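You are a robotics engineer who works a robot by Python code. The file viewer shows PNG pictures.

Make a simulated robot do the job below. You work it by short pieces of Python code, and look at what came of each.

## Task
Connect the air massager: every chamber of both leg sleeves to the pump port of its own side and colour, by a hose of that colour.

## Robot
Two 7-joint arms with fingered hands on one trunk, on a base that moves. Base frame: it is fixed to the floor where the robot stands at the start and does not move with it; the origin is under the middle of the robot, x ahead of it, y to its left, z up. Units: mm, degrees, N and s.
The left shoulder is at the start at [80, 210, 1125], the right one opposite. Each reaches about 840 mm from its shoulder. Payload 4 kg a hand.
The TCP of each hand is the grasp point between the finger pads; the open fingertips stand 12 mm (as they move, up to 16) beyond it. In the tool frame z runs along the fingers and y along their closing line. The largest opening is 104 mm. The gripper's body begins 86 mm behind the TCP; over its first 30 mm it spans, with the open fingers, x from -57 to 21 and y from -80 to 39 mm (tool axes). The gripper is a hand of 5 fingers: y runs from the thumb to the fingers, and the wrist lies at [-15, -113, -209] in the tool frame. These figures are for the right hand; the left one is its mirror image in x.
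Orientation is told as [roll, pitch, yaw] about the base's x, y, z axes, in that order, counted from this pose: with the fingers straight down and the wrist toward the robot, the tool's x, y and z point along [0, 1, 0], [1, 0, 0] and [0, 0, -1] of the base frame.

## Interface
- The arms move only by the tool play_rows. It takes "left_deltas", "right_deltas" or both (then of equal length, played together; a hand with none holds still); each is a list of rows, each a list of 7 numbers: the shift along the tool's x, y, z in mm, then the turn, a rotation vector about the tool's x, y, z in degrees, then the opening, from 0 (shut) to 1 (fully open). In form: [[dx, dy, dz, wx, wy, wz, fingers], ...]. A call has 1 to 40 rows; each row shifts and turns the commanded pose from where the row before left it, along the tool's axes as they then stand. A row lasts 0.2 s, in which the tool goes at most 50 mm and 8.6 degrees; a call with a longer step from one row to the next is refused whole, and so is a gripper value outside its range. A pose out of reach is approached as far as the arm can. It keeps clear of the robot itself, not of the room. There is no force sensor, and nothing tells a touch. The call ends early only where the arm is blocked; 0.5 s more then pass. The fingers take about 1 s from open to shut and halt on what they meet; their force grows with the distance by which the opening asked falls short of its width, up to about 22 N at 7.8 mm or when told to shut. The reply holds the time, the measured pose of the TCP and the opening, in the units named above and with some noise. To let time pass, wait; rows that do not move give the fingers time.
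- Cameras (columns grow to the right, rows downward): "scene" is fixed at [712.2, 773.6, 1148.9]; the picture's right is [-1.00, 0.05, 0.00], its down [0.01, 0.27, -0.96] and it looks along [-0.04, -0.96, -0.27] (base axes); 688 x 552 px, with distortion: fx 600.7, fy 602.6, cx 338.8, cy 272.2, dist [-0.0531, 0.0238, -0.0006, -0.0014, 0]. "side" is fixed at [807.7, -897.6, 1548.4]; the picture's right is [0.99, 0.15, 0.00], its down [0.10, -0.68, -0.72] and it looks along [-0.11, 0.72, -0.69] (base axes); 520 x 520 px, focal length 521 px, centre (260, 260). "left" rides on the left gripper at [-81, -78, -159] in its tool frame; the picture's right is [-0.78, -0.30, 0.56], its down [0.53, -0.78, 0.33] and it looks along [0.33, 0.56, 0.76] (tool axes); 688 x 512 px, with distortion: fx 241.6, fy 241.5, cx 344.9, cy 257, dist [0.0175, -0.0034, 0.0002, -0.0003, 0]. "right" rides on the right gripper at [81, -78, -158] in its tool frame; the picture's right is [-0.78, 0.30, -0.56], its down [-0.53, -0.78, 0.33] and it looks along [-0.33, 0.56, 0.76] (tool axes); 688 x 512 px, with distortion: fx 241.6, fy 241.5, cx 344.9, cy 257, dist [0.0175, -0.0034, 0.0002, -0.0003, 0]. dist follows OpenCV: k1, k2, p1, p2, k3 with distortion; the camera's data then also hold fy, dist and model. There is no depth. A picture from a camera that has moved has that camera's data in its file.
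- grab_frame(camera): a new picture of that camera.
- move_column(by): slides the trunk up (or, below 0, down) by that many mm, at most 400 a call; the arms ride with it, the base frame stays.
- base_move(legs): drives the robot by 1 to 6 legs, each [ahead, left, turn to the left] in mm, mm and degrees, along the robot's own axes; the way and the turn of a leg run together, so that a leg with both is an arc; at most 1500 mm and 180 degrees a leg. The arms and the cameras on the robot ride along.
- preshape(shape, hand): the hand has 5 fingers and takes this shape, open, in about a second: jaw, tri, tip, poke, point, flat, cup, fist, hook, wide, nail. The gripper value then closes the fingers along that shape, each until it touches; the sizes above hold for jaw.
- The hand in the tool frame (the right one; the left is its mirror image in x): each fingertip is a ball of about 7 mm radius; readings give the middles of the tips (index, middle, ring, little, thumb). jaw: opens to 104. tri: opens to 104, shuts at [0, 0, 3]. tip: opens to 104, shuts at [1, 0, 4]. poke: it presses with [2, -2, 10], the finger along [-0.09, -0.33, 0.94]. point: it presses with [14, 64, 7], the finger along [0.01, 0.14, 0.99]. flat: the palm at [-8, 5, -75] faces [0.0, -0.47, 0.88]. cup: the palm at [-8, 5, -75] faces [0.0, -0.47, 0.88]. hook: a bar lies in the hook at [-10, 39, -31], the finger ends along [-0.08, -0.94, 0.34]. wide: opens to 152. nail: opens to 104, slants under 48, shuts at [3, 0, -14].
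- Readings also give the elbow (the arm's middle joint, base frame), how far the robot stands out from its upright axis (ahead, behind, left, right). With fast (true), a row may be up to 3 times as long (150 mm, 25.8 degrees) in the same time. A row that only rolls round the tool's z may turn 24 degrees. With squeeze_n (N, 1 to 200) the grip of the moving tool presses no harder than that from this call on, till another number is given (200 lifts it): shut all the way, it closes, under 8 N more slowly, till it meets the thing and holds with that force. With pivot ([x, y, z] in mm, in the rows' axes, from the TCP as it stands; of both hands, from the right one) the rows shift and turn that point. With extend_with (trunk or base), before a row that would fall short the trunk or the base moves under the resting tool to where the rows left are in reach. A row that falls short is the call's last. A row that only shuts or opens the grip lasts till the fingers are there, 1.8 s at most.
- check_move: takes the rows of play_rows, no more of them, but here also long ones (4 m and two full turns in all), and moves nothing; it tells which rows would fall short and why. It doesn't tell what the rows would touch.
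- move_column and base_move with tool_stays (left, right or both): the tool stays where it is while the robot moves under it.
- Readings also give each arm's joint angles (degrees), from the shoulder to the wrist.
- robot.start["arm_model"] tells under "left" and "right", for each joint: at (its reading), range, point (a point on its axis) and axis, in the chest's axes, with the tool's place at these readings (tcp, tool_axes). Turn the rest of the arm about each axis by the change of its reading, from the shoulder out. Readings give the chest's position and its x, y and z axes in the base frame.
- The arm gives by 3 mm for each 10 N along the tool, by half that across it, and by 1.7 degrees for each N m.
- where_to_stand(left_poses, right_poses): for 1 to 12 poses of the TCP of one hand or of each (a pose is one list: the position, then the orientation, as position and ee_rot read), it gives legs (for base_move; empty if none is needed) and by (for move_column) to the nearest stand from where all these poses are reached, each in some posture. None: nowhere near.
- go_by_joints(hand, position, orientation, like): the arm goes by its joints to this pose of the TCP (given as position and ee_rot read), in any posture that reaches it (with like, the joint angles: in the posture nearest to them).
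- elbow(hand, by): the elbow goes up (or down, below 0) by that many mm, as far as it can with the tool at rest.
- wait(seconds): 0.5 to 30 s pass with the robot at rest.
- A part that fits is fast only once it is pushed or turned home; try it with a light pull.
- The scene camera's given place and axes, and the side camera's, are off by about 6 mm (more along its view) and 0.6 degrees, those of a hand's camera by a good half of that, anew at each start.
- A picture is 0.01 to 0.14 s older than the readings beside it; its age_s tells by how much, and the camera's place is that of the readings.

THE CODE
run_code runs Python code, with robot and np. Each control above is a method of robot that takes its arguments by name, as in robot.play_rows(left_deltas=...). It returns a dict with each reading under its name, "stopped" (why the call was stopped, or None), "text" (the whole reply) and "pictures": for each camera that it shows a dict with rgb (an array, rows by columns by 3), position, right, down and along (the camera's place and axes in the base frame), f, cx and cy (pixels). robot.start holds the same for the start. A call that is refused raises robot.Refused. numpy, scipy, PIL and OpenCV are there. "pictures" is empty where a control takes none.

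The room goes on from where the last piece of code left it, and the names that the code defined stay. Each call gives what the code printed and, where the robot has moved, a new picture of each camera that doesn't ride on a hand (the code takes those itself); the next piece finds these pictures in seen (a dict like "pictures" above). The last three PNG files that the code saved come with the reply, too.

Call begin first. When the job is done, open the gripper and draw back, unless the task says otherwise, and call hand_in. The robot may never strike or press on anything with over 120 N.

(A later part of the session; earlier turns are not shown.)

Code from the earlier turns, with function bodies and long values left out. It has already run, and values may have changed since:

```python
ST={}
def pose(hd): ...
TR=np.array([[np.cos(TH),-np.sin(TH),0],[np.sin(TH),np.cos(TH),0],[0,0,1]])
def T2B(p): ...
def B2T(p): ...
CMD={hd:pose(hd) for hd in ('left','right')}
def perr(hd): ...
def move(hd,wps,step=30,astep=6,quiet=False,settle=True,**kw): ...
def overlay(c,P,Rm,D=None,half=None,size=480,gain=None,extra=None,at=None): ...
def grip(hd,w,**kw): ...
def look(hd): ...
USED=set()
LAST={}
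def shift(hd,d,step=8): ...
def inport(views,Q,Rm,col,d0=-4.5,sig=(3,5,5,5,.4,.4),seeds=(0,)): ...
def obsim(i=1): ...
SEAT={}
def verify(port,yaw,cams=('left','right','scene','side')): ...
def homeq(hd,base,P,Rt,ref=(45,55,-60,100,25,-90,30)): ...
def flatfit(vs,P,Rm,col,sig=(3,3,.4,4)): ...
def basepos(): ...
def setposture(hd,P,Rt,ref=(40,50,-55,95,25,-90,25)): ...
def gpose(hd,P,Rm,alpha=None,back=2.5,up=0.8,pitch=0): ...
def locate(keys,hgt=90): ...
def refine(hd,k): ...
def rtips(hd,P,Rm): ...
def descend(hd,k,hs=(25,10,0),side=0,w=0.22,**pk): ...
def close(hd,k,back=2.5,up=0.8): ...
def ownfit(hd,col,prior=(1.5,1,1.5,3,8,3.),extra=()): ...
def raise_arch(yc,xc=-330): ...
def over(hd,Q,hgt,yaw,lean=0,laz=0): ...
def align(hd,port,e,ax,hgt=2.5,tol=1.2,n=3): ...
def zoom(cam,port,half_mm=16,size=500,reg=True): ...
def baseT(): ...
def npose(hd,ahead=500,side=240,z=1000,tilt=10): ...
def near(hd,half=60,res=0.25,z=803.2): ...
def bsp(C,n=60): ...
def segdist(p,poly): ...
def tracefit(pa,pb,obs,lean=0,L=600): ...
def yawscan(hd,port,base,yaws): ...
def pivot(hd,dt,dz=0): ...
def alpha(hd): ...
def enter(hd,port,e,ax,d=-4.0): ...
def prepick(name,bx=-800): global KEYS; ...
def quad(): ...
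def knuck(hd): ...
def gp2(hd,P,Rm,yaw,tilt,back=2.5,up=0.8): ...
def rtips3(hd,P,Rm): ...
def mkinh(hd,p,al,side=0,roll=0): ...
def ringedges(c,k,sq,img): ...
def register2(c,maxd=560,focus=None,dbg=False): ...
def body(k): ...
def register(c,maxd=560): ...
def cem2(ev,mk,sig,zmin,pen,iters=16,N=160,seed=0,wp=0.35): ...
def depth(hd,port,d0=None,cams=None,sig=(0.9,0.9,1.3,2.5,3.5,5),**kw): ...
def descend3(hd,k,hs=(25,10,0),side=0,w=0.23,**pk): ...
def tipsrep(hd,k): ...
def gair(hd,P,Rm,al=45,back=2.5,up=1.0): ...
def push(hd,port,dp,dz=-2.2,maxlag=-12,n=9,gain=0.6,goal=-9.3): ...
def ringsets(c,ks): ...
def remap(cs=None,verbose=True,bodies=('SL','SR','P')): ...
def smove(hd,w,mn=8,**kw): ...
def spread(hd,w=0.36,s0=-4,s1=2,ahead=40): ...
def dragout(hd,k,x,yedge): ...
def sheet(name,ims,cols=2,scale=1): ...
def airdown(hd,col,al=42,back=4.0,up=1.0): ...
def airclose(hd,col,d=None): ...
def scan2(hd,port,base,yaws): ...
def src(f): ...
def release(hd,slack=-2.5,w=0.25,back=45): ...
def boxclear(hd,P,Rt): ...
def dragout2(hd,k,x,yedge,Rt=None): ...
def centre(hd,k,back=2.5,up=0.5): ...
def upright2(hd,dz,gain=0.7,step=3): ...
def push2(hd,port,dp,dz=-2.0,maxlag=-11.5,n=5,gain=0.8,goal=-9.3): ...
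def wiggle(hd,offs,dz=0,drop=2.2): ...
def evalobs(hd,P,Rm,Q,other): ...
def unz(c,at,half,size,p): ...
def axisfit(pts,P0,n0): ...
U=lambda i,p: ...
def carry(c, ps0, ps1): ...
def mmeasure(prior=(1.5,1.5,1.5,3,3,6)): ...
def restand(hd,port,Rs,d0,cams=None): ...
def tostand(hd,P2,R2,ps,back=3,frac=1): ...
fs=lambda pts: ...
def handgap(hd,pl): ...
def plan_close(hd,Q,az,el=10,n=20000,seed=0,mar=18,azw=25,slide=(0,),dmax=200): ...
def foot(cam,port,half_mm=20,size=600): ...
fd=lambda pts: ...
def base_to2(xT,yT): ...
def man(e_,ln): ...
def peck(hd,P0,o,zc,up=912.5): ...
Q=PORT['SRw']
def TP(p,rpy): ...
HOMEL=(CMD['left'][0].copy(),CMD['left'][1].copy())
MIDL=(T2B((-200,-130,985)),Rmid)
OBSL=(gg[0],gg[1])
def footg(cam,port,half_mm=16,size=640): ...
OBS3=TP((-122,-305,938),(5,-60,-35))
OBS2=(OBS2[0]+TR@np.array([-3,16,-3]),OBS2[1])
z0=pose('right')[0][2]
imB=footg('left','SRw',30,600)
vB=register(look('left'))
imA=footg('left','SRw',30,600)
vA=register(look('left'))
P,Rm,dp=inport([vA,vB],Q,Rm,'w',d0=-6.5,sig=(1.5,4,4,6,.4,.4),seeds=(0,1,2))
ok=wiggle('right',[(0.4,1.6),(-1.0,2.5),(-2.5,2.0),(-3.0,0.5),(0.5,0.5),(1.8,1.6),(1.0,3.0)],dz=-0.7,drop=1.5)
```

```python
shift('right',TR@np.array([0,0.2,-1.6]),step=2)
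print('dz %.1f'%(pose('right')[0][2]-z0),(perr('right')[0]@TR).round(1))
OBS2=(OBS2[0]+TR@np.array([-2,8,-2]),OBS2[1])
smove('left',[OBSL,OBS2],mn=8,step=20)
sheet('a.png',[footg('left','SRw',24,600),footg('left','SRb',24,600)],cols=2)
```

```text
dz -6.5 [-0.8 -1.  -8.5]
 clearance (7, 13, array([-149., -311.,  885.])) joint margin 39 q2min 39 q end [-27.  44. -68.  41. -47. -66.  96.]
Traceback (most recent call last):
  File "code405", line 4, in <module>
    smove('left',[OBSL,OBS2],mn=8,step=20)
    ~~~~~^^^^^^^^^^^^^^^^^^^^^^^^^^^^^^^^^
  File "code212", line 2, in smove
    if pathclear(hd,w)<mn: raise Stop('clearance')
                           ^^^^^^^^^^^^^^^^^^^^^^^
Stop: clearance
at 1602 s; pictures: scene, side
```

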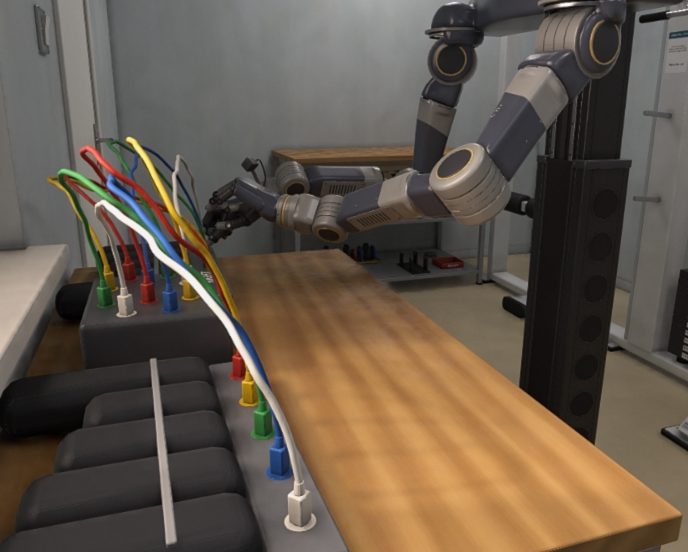

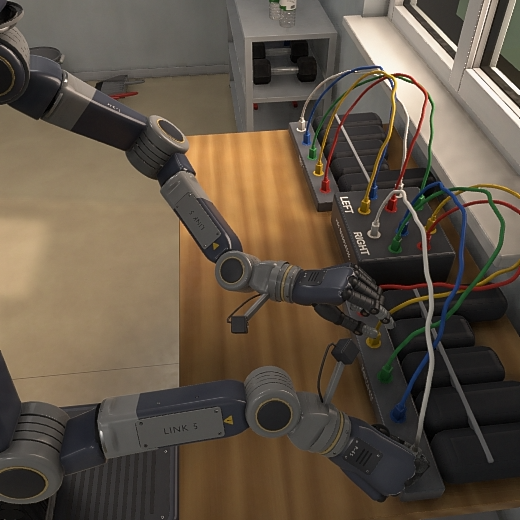

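```python
OBS2=(OBS2[0]+TR@np.array([-2,10,-6]),OBS2[1])
smove('left',[OBSL,OBS2],mn=8,step=20)
sheet('a.png',[footg('left','SRw',24,600),footg('left','SRb',24,600)],cols=2)
```

```text
clearance (12, 1, array([-154., -320.,  843.])) joint margin 41 q2min 39 q end [-25.  43. -69.  43. -48. -66.  97.]
at 1604 s; pictures: scene, side, a.png
```

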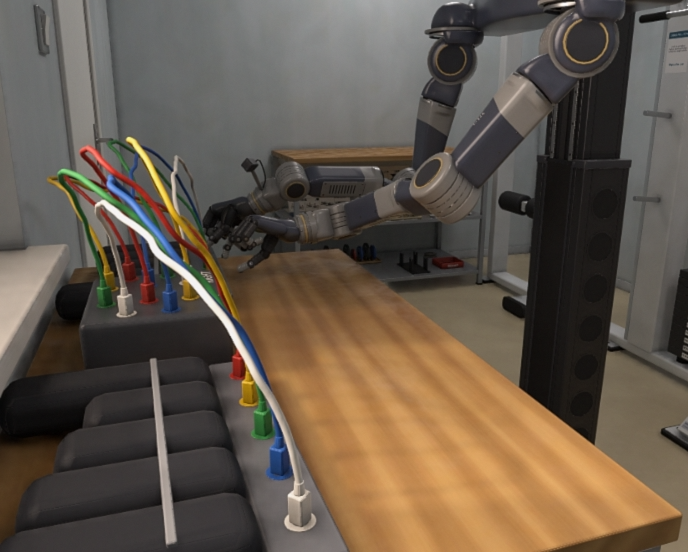

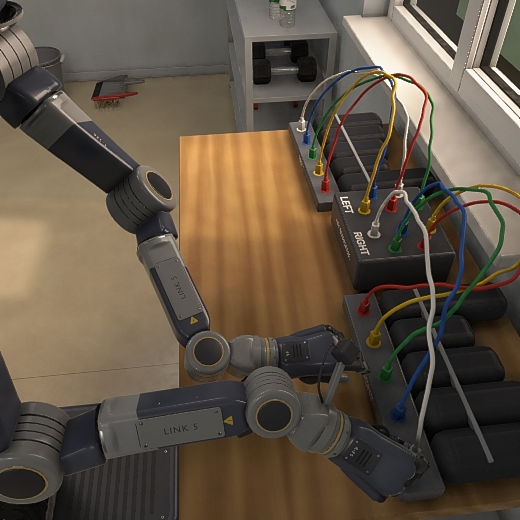

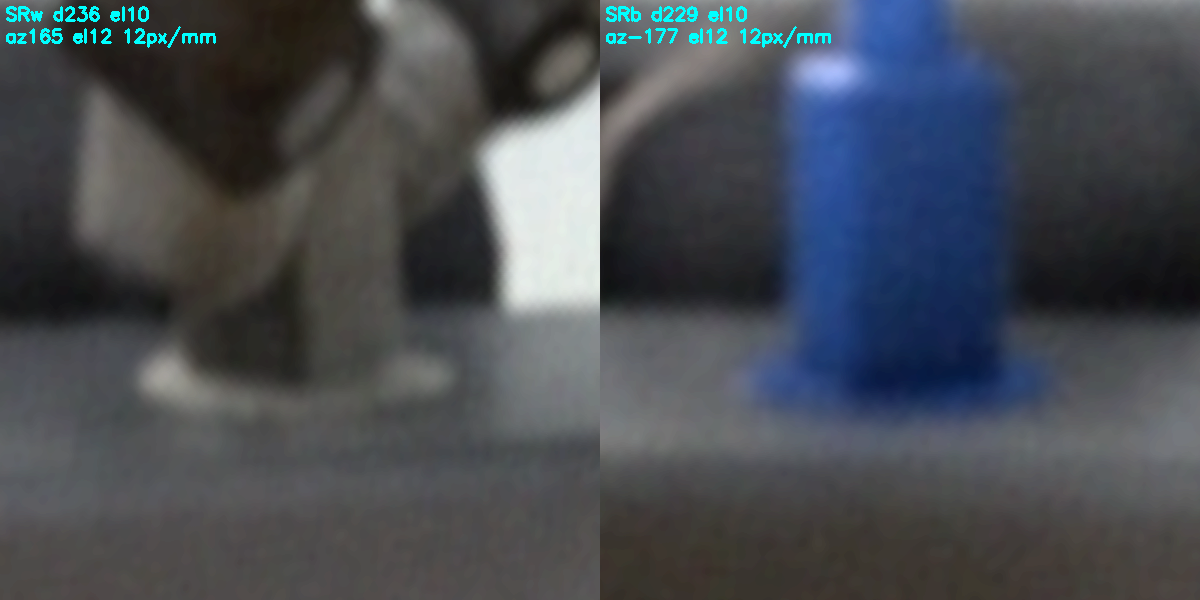

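```python
smove('left',[(OBS2[0]+TR@np.array([0,12,4]),None)],mn=8,step=10)
z1=pose('right')[0][2]
ok=wiggle('right',[(1.0,0.8),(1.8,0),(1.0,-1.2),(0,0),(0,1.6),(0.8,0.6)],dz=-0.7,drop=3)
print('dz %.1f'%(pose('right')[0][2]-z1),(perr('right')[0]@TR).round(1),ST['right_fingertips'][0],ST['right_fingertips'][4])
sheet('a.png',[footg('left','SRw',24,600),footg('left','SRb',24,600)],cols=2)
```

```text
clearance (16, 1, array([-154., -308.,  847.])) joint margin 45 q2min 41 q end [-21.  41. -69.  47. -49. -66.  95.]
(1.0, 0.8) z -0.1 lag [ 0.3 -0.  -8.1]
(1.8, 0) z -0.8 lag [ 0.8 -1.4 -7.4]
(1.0, -1.2) z 1.2 lag [ 0.3 -2.6 -9.4]
(0, 0) z 1.2 lag [-0.5 -1.5 -9.4]
(0, 1.6) z 1.2 lag [-0.3 -0.1 -9.4]
(0.8, 0.6) z 1.1 lag [ 0.2 -1.  -9.3]
dz 1.1 [ 0.2 -1.  -9.3] [1.0, 10.6, 4.2] [-0.1, -12.6, 3.1]
at 1610 s; pictures: scene, side, a.png
```

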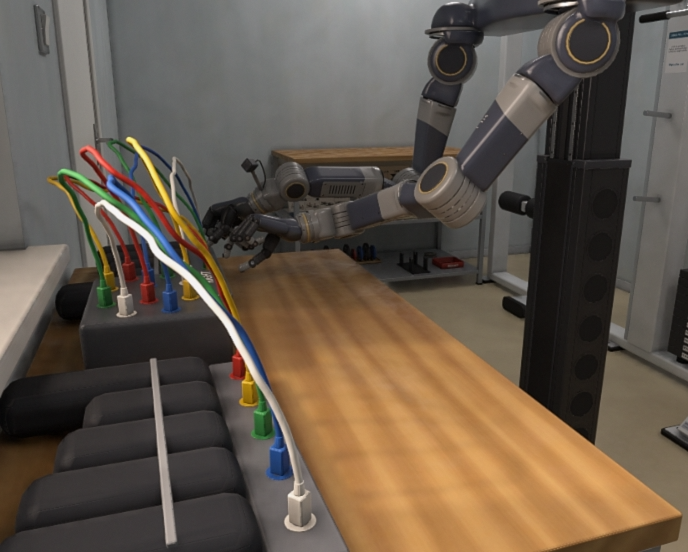

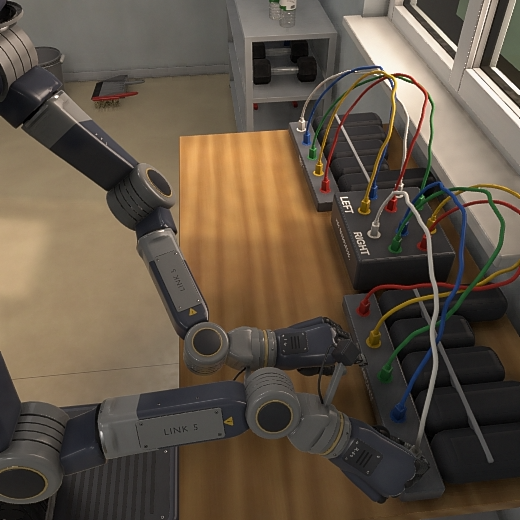

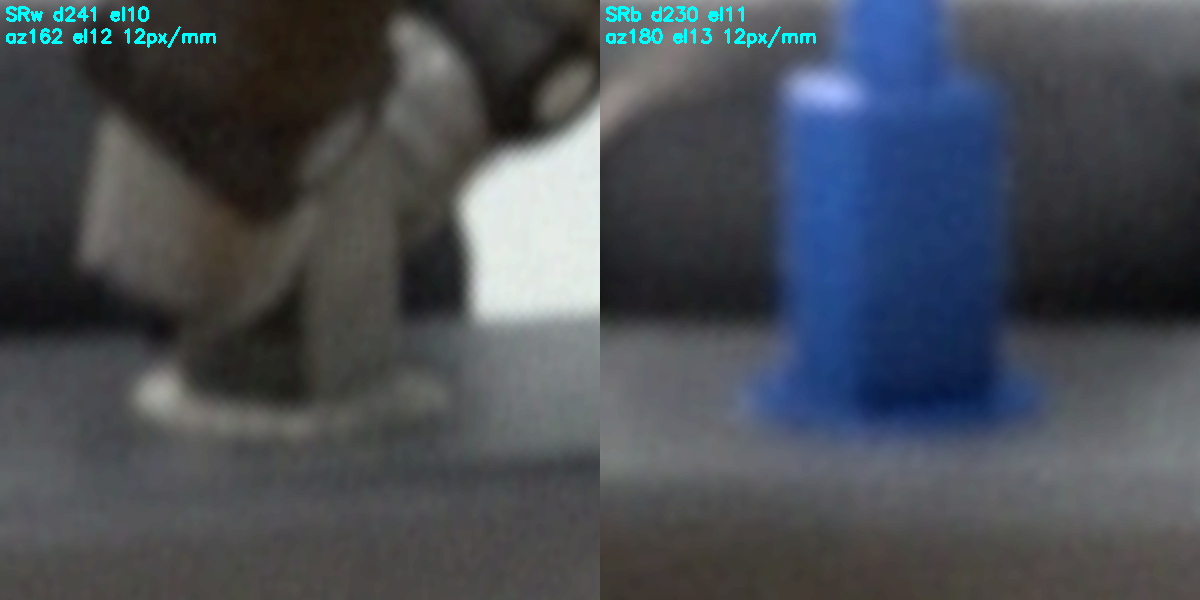

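```python
smove('left',[OBSL],mn=8,step=20)
lag=perr('right')[0][2]; shift('right',(0,0,-2.5-lag),step=4)
grip('right',0.14); grip('right',0.25)
P_,R_=CMD['right']; zz=R_[:,2].copy(); zz[2]=0; zz/=np.linalg.norm(zz)
move('right',[(P_-zz*10+[0,0,10],None)],step=10,quiet=True,settle=False)
smove('right',[(P_-zz*55+[0,0,50],None)],mn=0,step=10)
USED.add('SRw')
ims=verify('SRw',-58,cams=('left','right','side'))
ims+=[footg('left','SRw',24,440),footg('left','SRb',24,440),footg('right','SRw',24,440)]
sheet('a.png',ims,cols=3)
```

```text
clearance (14, 13, array([-150., -300.,  884.])) joint margin 49 q2min 38 q end [ -6.  38. -77.  60. -65. -64. 109.]
 clearance (17, 0, array([-129., -475.,  870.])) joint margin 53 q2min 12 q end [ 40.  12. -33.  94.  -8. -48.  69.]
SRw depth -10.3 lean [-2.7  2.9] sc -3
at 1618 s; pictures: scene, side, a.png
```

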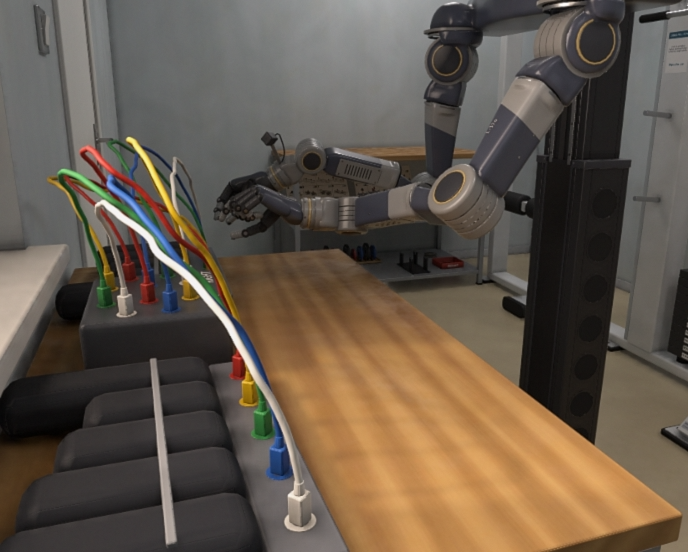

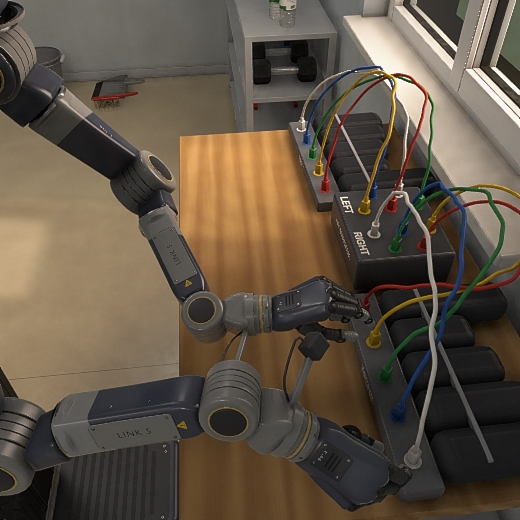

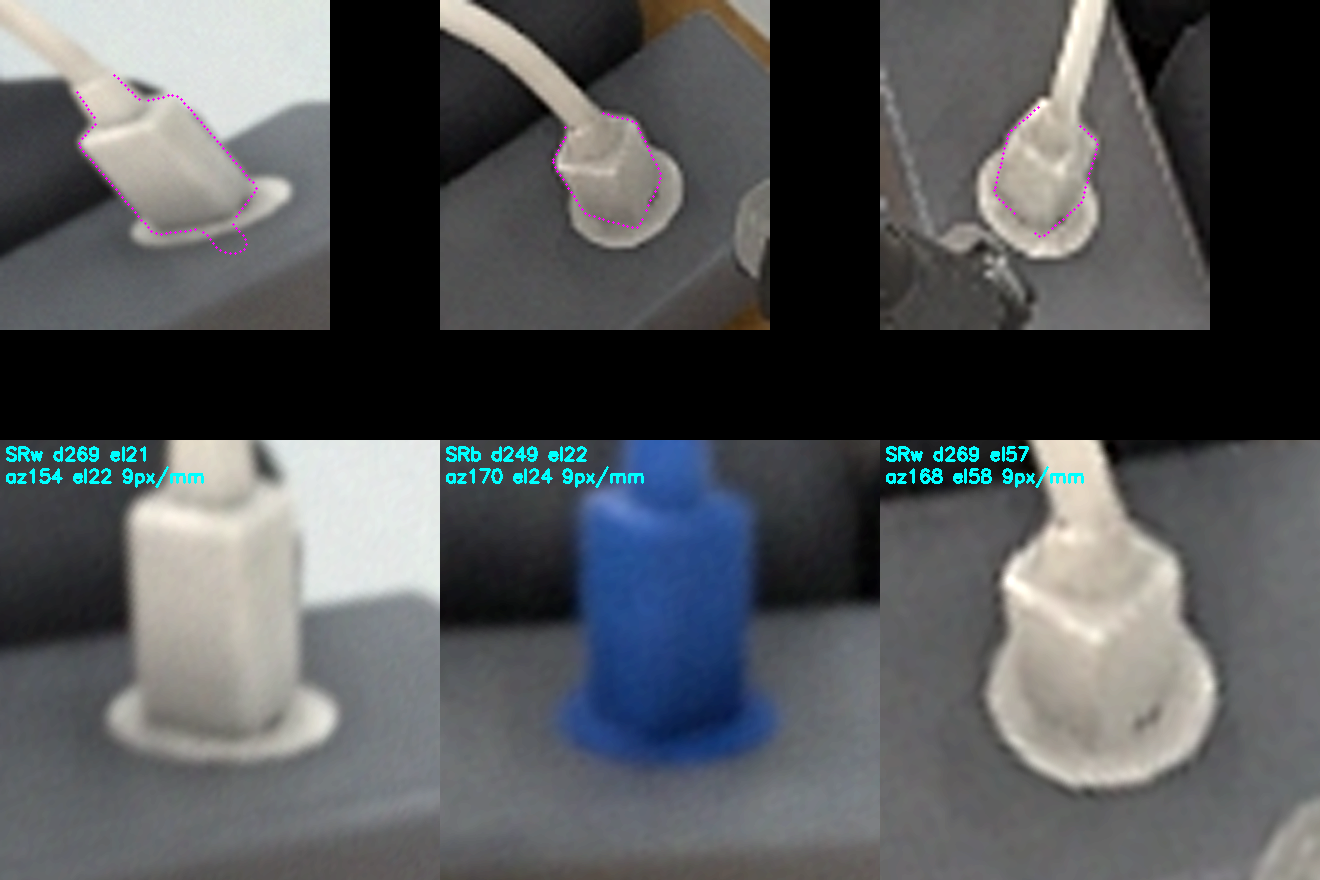

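```python
print({k:round(float(v[0]),1) for k,v in SEAT.items()})
smove('left',[(OBS2[0]+TR@np.array([0,14,4]),OBS2[1])],mn=8,step=20)
im0=footg('left','SRw',24,480)
PG=P_+np.array([0,0,3.5])
move('right',[(PG-zz*10+[0,0,10],R_),(PG,R_)],step=10,quiet=True)
print(B2T(pose('right')[0]).round(1),(perr('right')[0]@TR).round(1))
sheet('a.png',[im0,footg('left','SRw',30,480),footg('right','SRw',36,480)],cols=3)
```

```text
{'PRy': -9.8, 'SRy': -10.3, 'PLw': -10.0, 'SLw': -10.3, 'PLg': -9.9, 'SLg': -9.9, 'PRr': -9.6, 'SRr': -10.7, 'PLb': -10.2, 'SLb': -9.7, 'PRg': -10.5, 'SRg': -10.6, 'PRb': -10.2, 'SRb': -10.8, 'PLr': -10.2, 'SLr': -9.5, 'PLy': -9.9, 'SLy': -11.2, 'PRw': -10.9, 'SRw': -10.3}
 clearance (16, 1, array([-154., -306.,  847.])) joint margin 46 q2min 39 q end [-20.  41. -70.  48. -49. -66.  95.]
left T [-156.24 -304.31  844.  ] rpy [ 18.4 -43.1  -1. ] w 24.7 q [-19.  40. -70.  50. -50. -66.  94.] elb [-484.  -21. 1001.]
  err [ 2.17 -0.93  3.46] [-0.06 -0.15  0.34]
[-107.6 -464.7  851.7] [ 1.3  0.7 -1.2]
at 1622 s; pictures: scene, side, a.png
```

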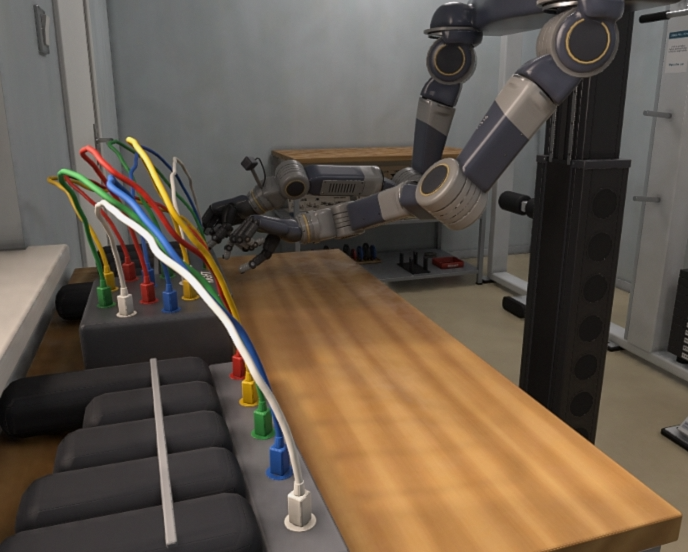

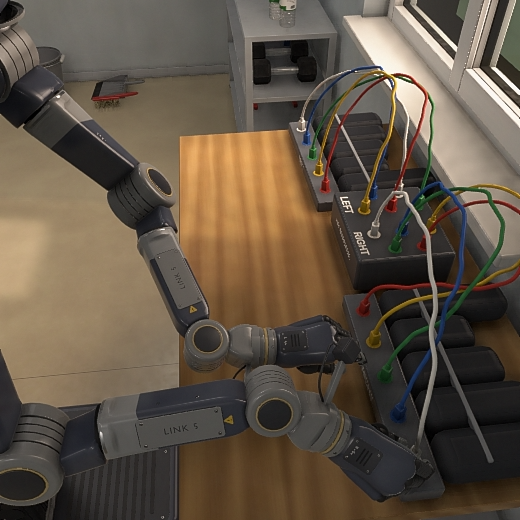

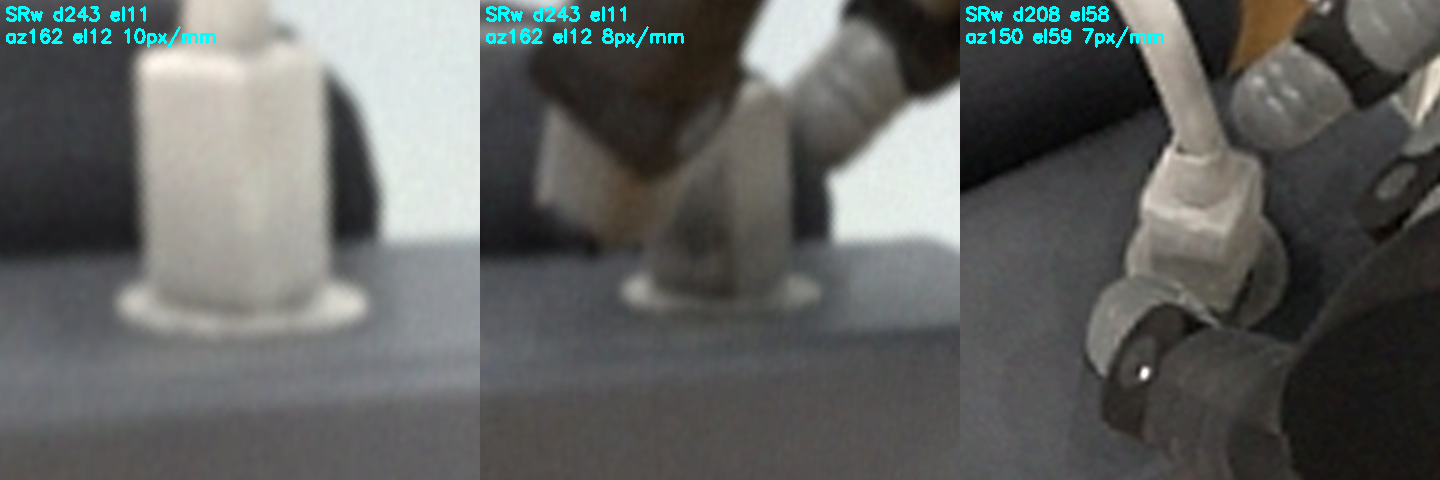

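```python
grip('right',0.0); ims=[footg('left','SRw',22,440)]
z1=pose('right')[0][2]; print((perr('right')[0]@TR).round(1),ST['right_width'])
for i in range(3):
    shift('right',(0,0,1.8),step=2); lag=perr('right')[0]@TR
    print('dz %.1f'%(pose('right')[0][2]-z1),lag.round(1)); ims.append(footg('left','SRw',22,440))
    if lag[2]>2.2 or pose('right')[0][2]-z1>2.5: break
sheet('a.png',ims,cols=4)
```

```text
[ 1.3  2.2 -0.6] 10.4
dz 0.5 [1.  1.8 0.7]
dz 1.0 [ 0.1 -0.1  2. ]
dz 2.5 [-1.2  0.6  2.3]
at 1626 s; pictures: scene, side, a.png
```

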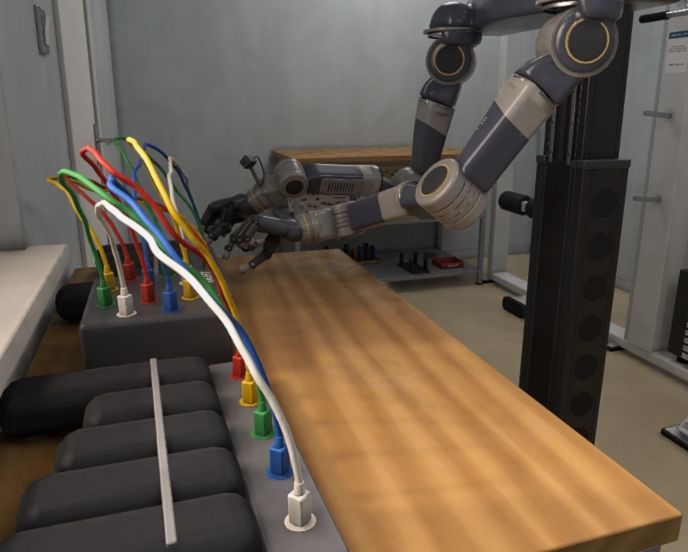

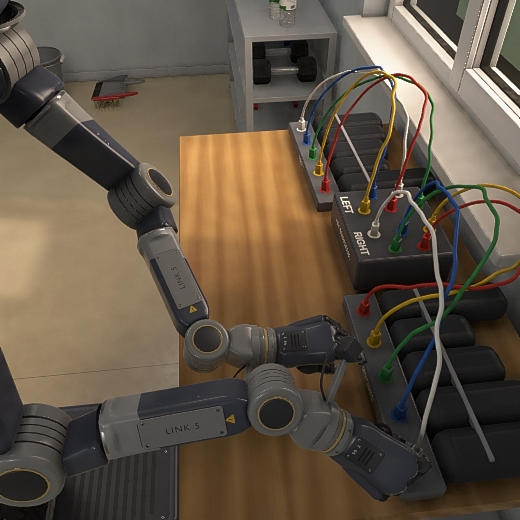

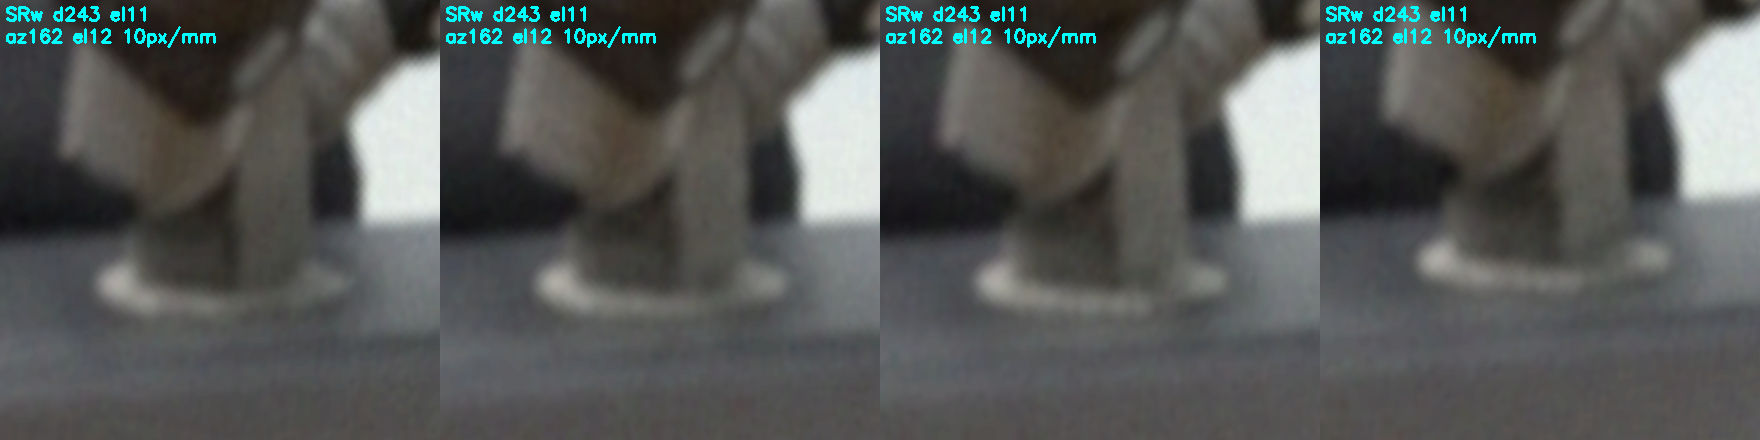

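```python
shift('right',(0,0,-5.4),step=2); shift('right',(0,0,-4),step=2); print((perr('right')[0]@TR).round(1))
shift('right',(0,0,3),step=2)
grip('right',0.14); grip('right',0.25)
smove('left',[OBSL],mn=8,step=20)
P_,R_=CMD['right']
move('right',[(P_-zz*10+[0,0,10],None)],step=10,quiet=True,settle=False)
smove('right',[(P_-zz*70+[0,0,70],None)],mn=0,step=12)
remap()
ims=verify('SRw',-58,cams=('left','right','side'))
ims+=[footg('left',k,24,330) for k in ('SRw','SRb','SRg','SRy','SRr')]
sheet('a.png',ims,cols=4)
```

```text
[-2.   0.4 -4.8]
 clearance (20, 13, array([-147., -295.,  903.])) joint margin 49 q2min 38 q end [ -6.  38. -77.  61. -66. -64. 109.]
 clearance (17, 0, array([-129., -475.,  875.])) joint margin 48 q2min 11 q end [ 43.  11. -34.  99.  -6. -52.  66.]
SL 8 shift [ 0. -0.] turn -0.00 rad 0.04; SR 4 shift [ 0.6 -0.3] turn 0.09 rad 0.04; P 15 shift [-0.1  0. ] turn 0.08 rad -0.04; 
SRw depth -9.5 lean [-0.4  4.3] sc 5
at 1635 s; pictures: scene, side, a.png
```

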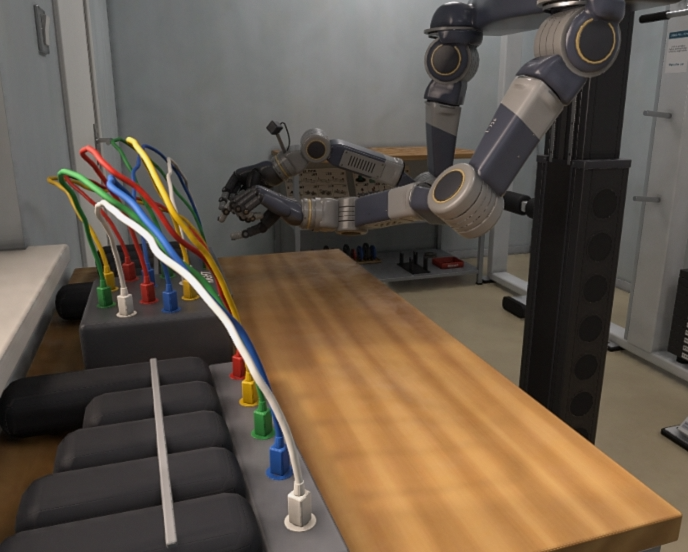

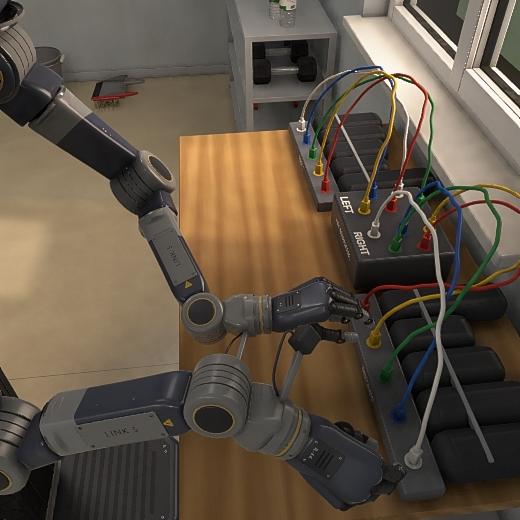

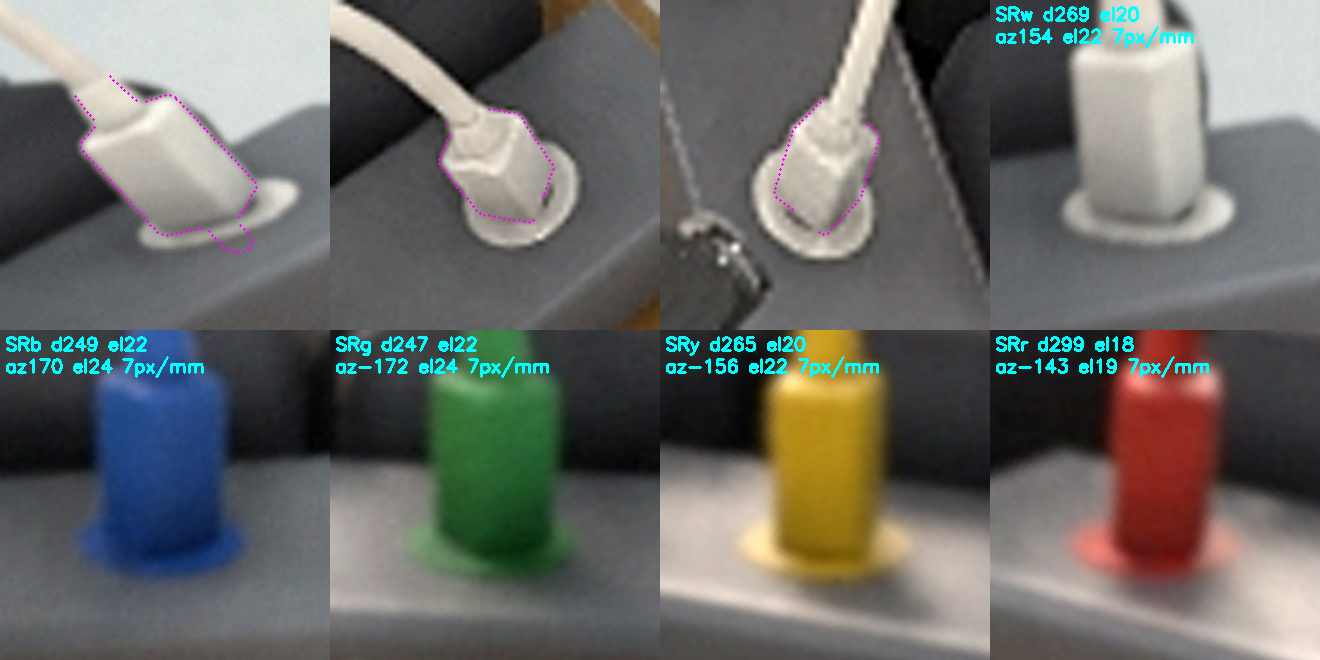

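```python
smove('left',[(OBS2[0]+TR@np.array([0,14,4]),OBS2[1])],mn=8,step=20)
PG2=PG+TR@np.array([0.3,-0.8,0.5])
move('right',[(PG2-zz*10+[0,0,10],R_),(PG2,R_)],step=10,quiet=True)
grip('right',0.0); z1=pose('right')[0][2]; print((perr('right')[0]@TR).round(1),ST['right_width'])
ims=[footg('left','SRw',22,440)]
for i in range(4):
    shift('right',TR@np.array([0.25,-0.2,-2.2]),step=2); lag=perr('right')[0]@TR
    print('dz %.1f'%(pose('right')[0][2]-z1),lag.round(1))
    if lag[2]<-7.5: break
ims.append(footg('left','SRw',22,440))
wiggle('right',[(0.6,-0.9),(-0.6,-0.9),(0.6,0.4),(0,-0.4)],dz=-0.3,drop=3)
ims.append(footg('left','SRw',22,440))
sheet('a.png',ims,cols=4)
```

```text
clearance (16, 1, array([-154., -306.,  847.])) joint margin 46 q2min 39 q end [-20.  41. -70.  48. -49. -66.  95.]
[ 0.5 -0.5 -0.5] 12.3
dz -0.3 [ 1.2 -0.8 -2.4]
dz -0.6 [ 0.2 -1.3 -4.3]
dz -1.1 [ 0.2 -1.3 -6. ]
dz -1.7 [-0.2 -1.4 -7.6]
(0.6, -0.9) z -0.7 lag [-0.7 -3.4 -7.2]
(-0.6, -0.9) z -0.7 lag [-1.9 -3.3 -7.2]
(0.6, 0.4) z -0.7 lag [-1.1 -2.2 -7.2]
(0, -0.4) z -0.6 lag [-1.5 -2.7 -7.3]
at 1647 s; pictures: scene, side, a.png
```

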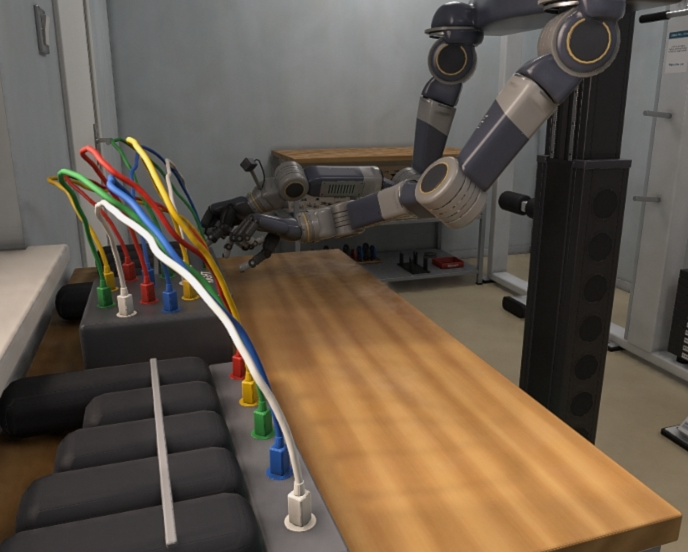

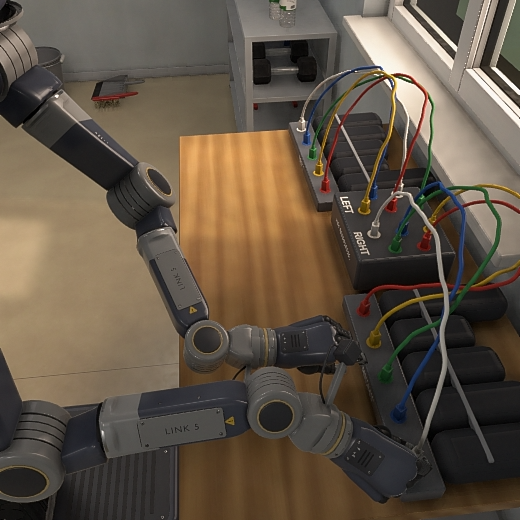

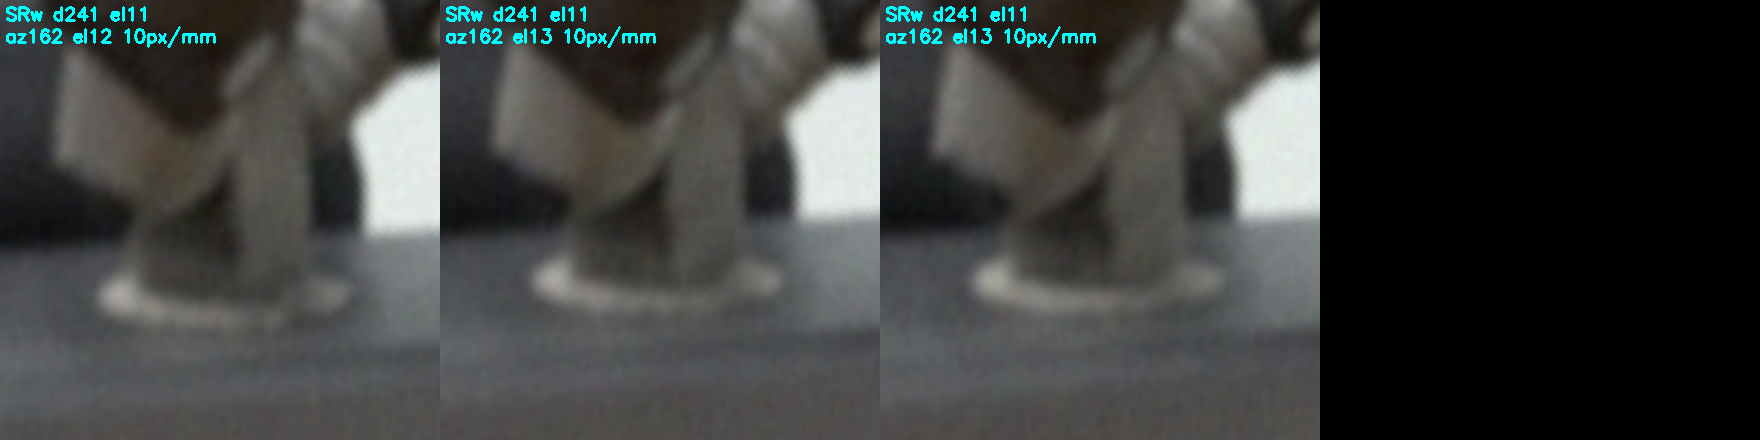

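```python
lag=perr('right')[0]; shift('right',np.r_[-0.5*lag[:2],-3.0-lag[2]],step=3)
grip('right',0.14); grip('right',0.25)
smove('left',[OBSL],mn=8,step=20)
P_,R_=CMD['right']
move('right',[(P_-zz*10+[0,0,10],None)],step=10,quiet=True,settle=False)
smove('right',[(P_-zz*70+[0,0,70],None)],mn=0,step=12)
remap()
ims=verify('SRw',-58,cams=('left','right','side'))
smove('left',[(OBS2[0]+TR@np.array([0,0,4]),OBS2[1])],mn=8,step=20)
ims+=[footg('left',k,24,330) for k in ('SRw','SRb','SRg','SRy','SRr')]
sheet('a.png',ims,cols=4)
```

```text
clearance (19, 13, array([-147., -295.,  903.])) joint margin 49 q2min 38 q end [ -6.  38. -77.  60. -66. -64. 109.]
right T [-110.18 -466.1   857.5 ] rpy [ 42.4  -5.6 -43.6] w 26.1 q [ 34.  18. -36.  80. -16. -42.  84.] elb [-606. -450.  944.]
  err [-2.3  -3.61 -1.3 ] [0.02 0.11 0.15]
 clearance (17, 0, array([-127., -476.,  871.])) joint margin 48 q2min 11 q end [ 44.  11. -35.  99.  -6. -51.  66.]
SL 8 shift [-0.  0.] turn -0.01 rad -0.01; SR 4 shift [0.  0.2] turn 0.07 rad -0.05; P 15 shift [-0.1  0.1] turn 0.08 rad -0.05; 
SRw depth -10.8 lean [2.9 1.4] sc 6
 clearance (16, 1, array([-154., -320.,  847.])) joint margin 42 q2min 39 q end [-24.  43. -69.  44. -47. -66.  96.]
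at 1656 s; pictures: scene, side, a.png
```

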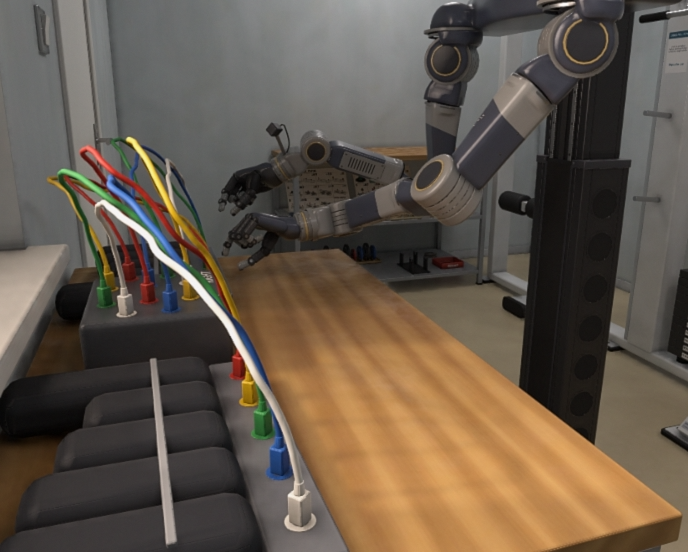

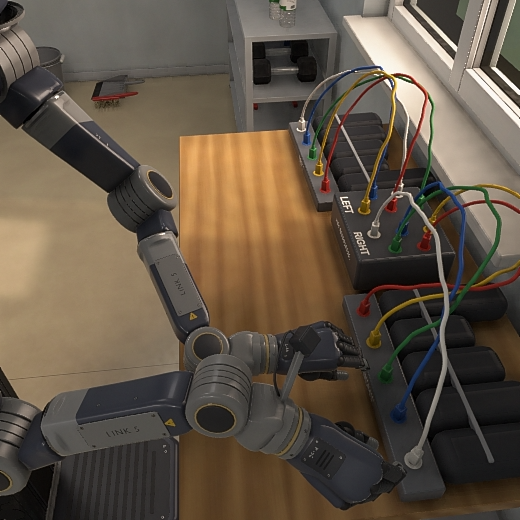

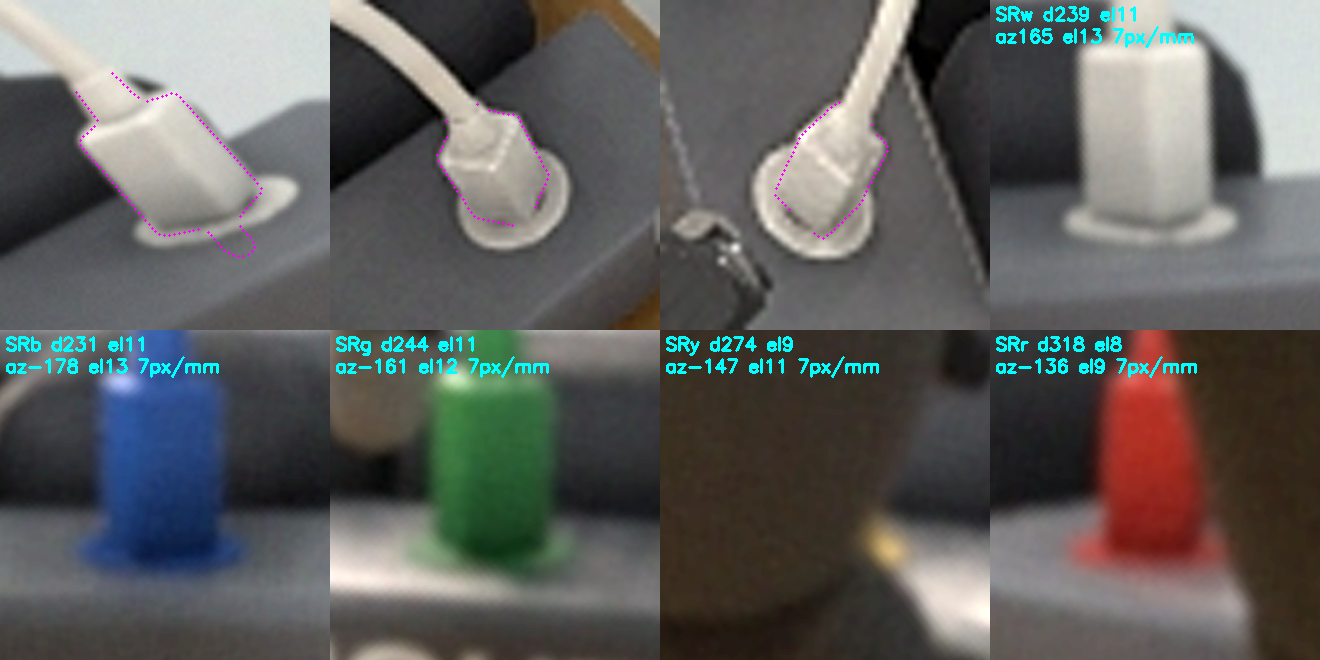

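```python
smove('right',[(T2B((-250,-480,990)),None)],mn=10,step=25)
smove('left',[OBSL,MIDL,(T2B((-230,-10,985)),HOMEL[1])],mn=10)
ks=['PLy','PLr','PLb','PLw','PLg','PRw','PRg','PRb','PRr','PRy']
sheet('a.png',[footg('left',k,26,360) for k in ks],cols=5)
sheet('b.png',[look('left')['rgb'],look('right')['rgb']],cols=2)
ims=[foot('scene',k,26,360) for k in ks[:5]]+[foot('side',k,26,360) for k in ks[5:]]
sheet('c.png',ims,cols=5)
```

```text
clearance (84, 0, array([-184., -492.,  931.])) joint margin 24 q2min 2 q end [ 46.   2. -32. 123.  -4. -67.  58.]
 clearance (20, 0, array([-152., -313.,  866.])) joint margin 29 q2min 13 q end [ 33.  14. -57. 116. -29. -86. 106.]
at 1661 s; pictures: scene, side, a.png, b.png, c.png
```

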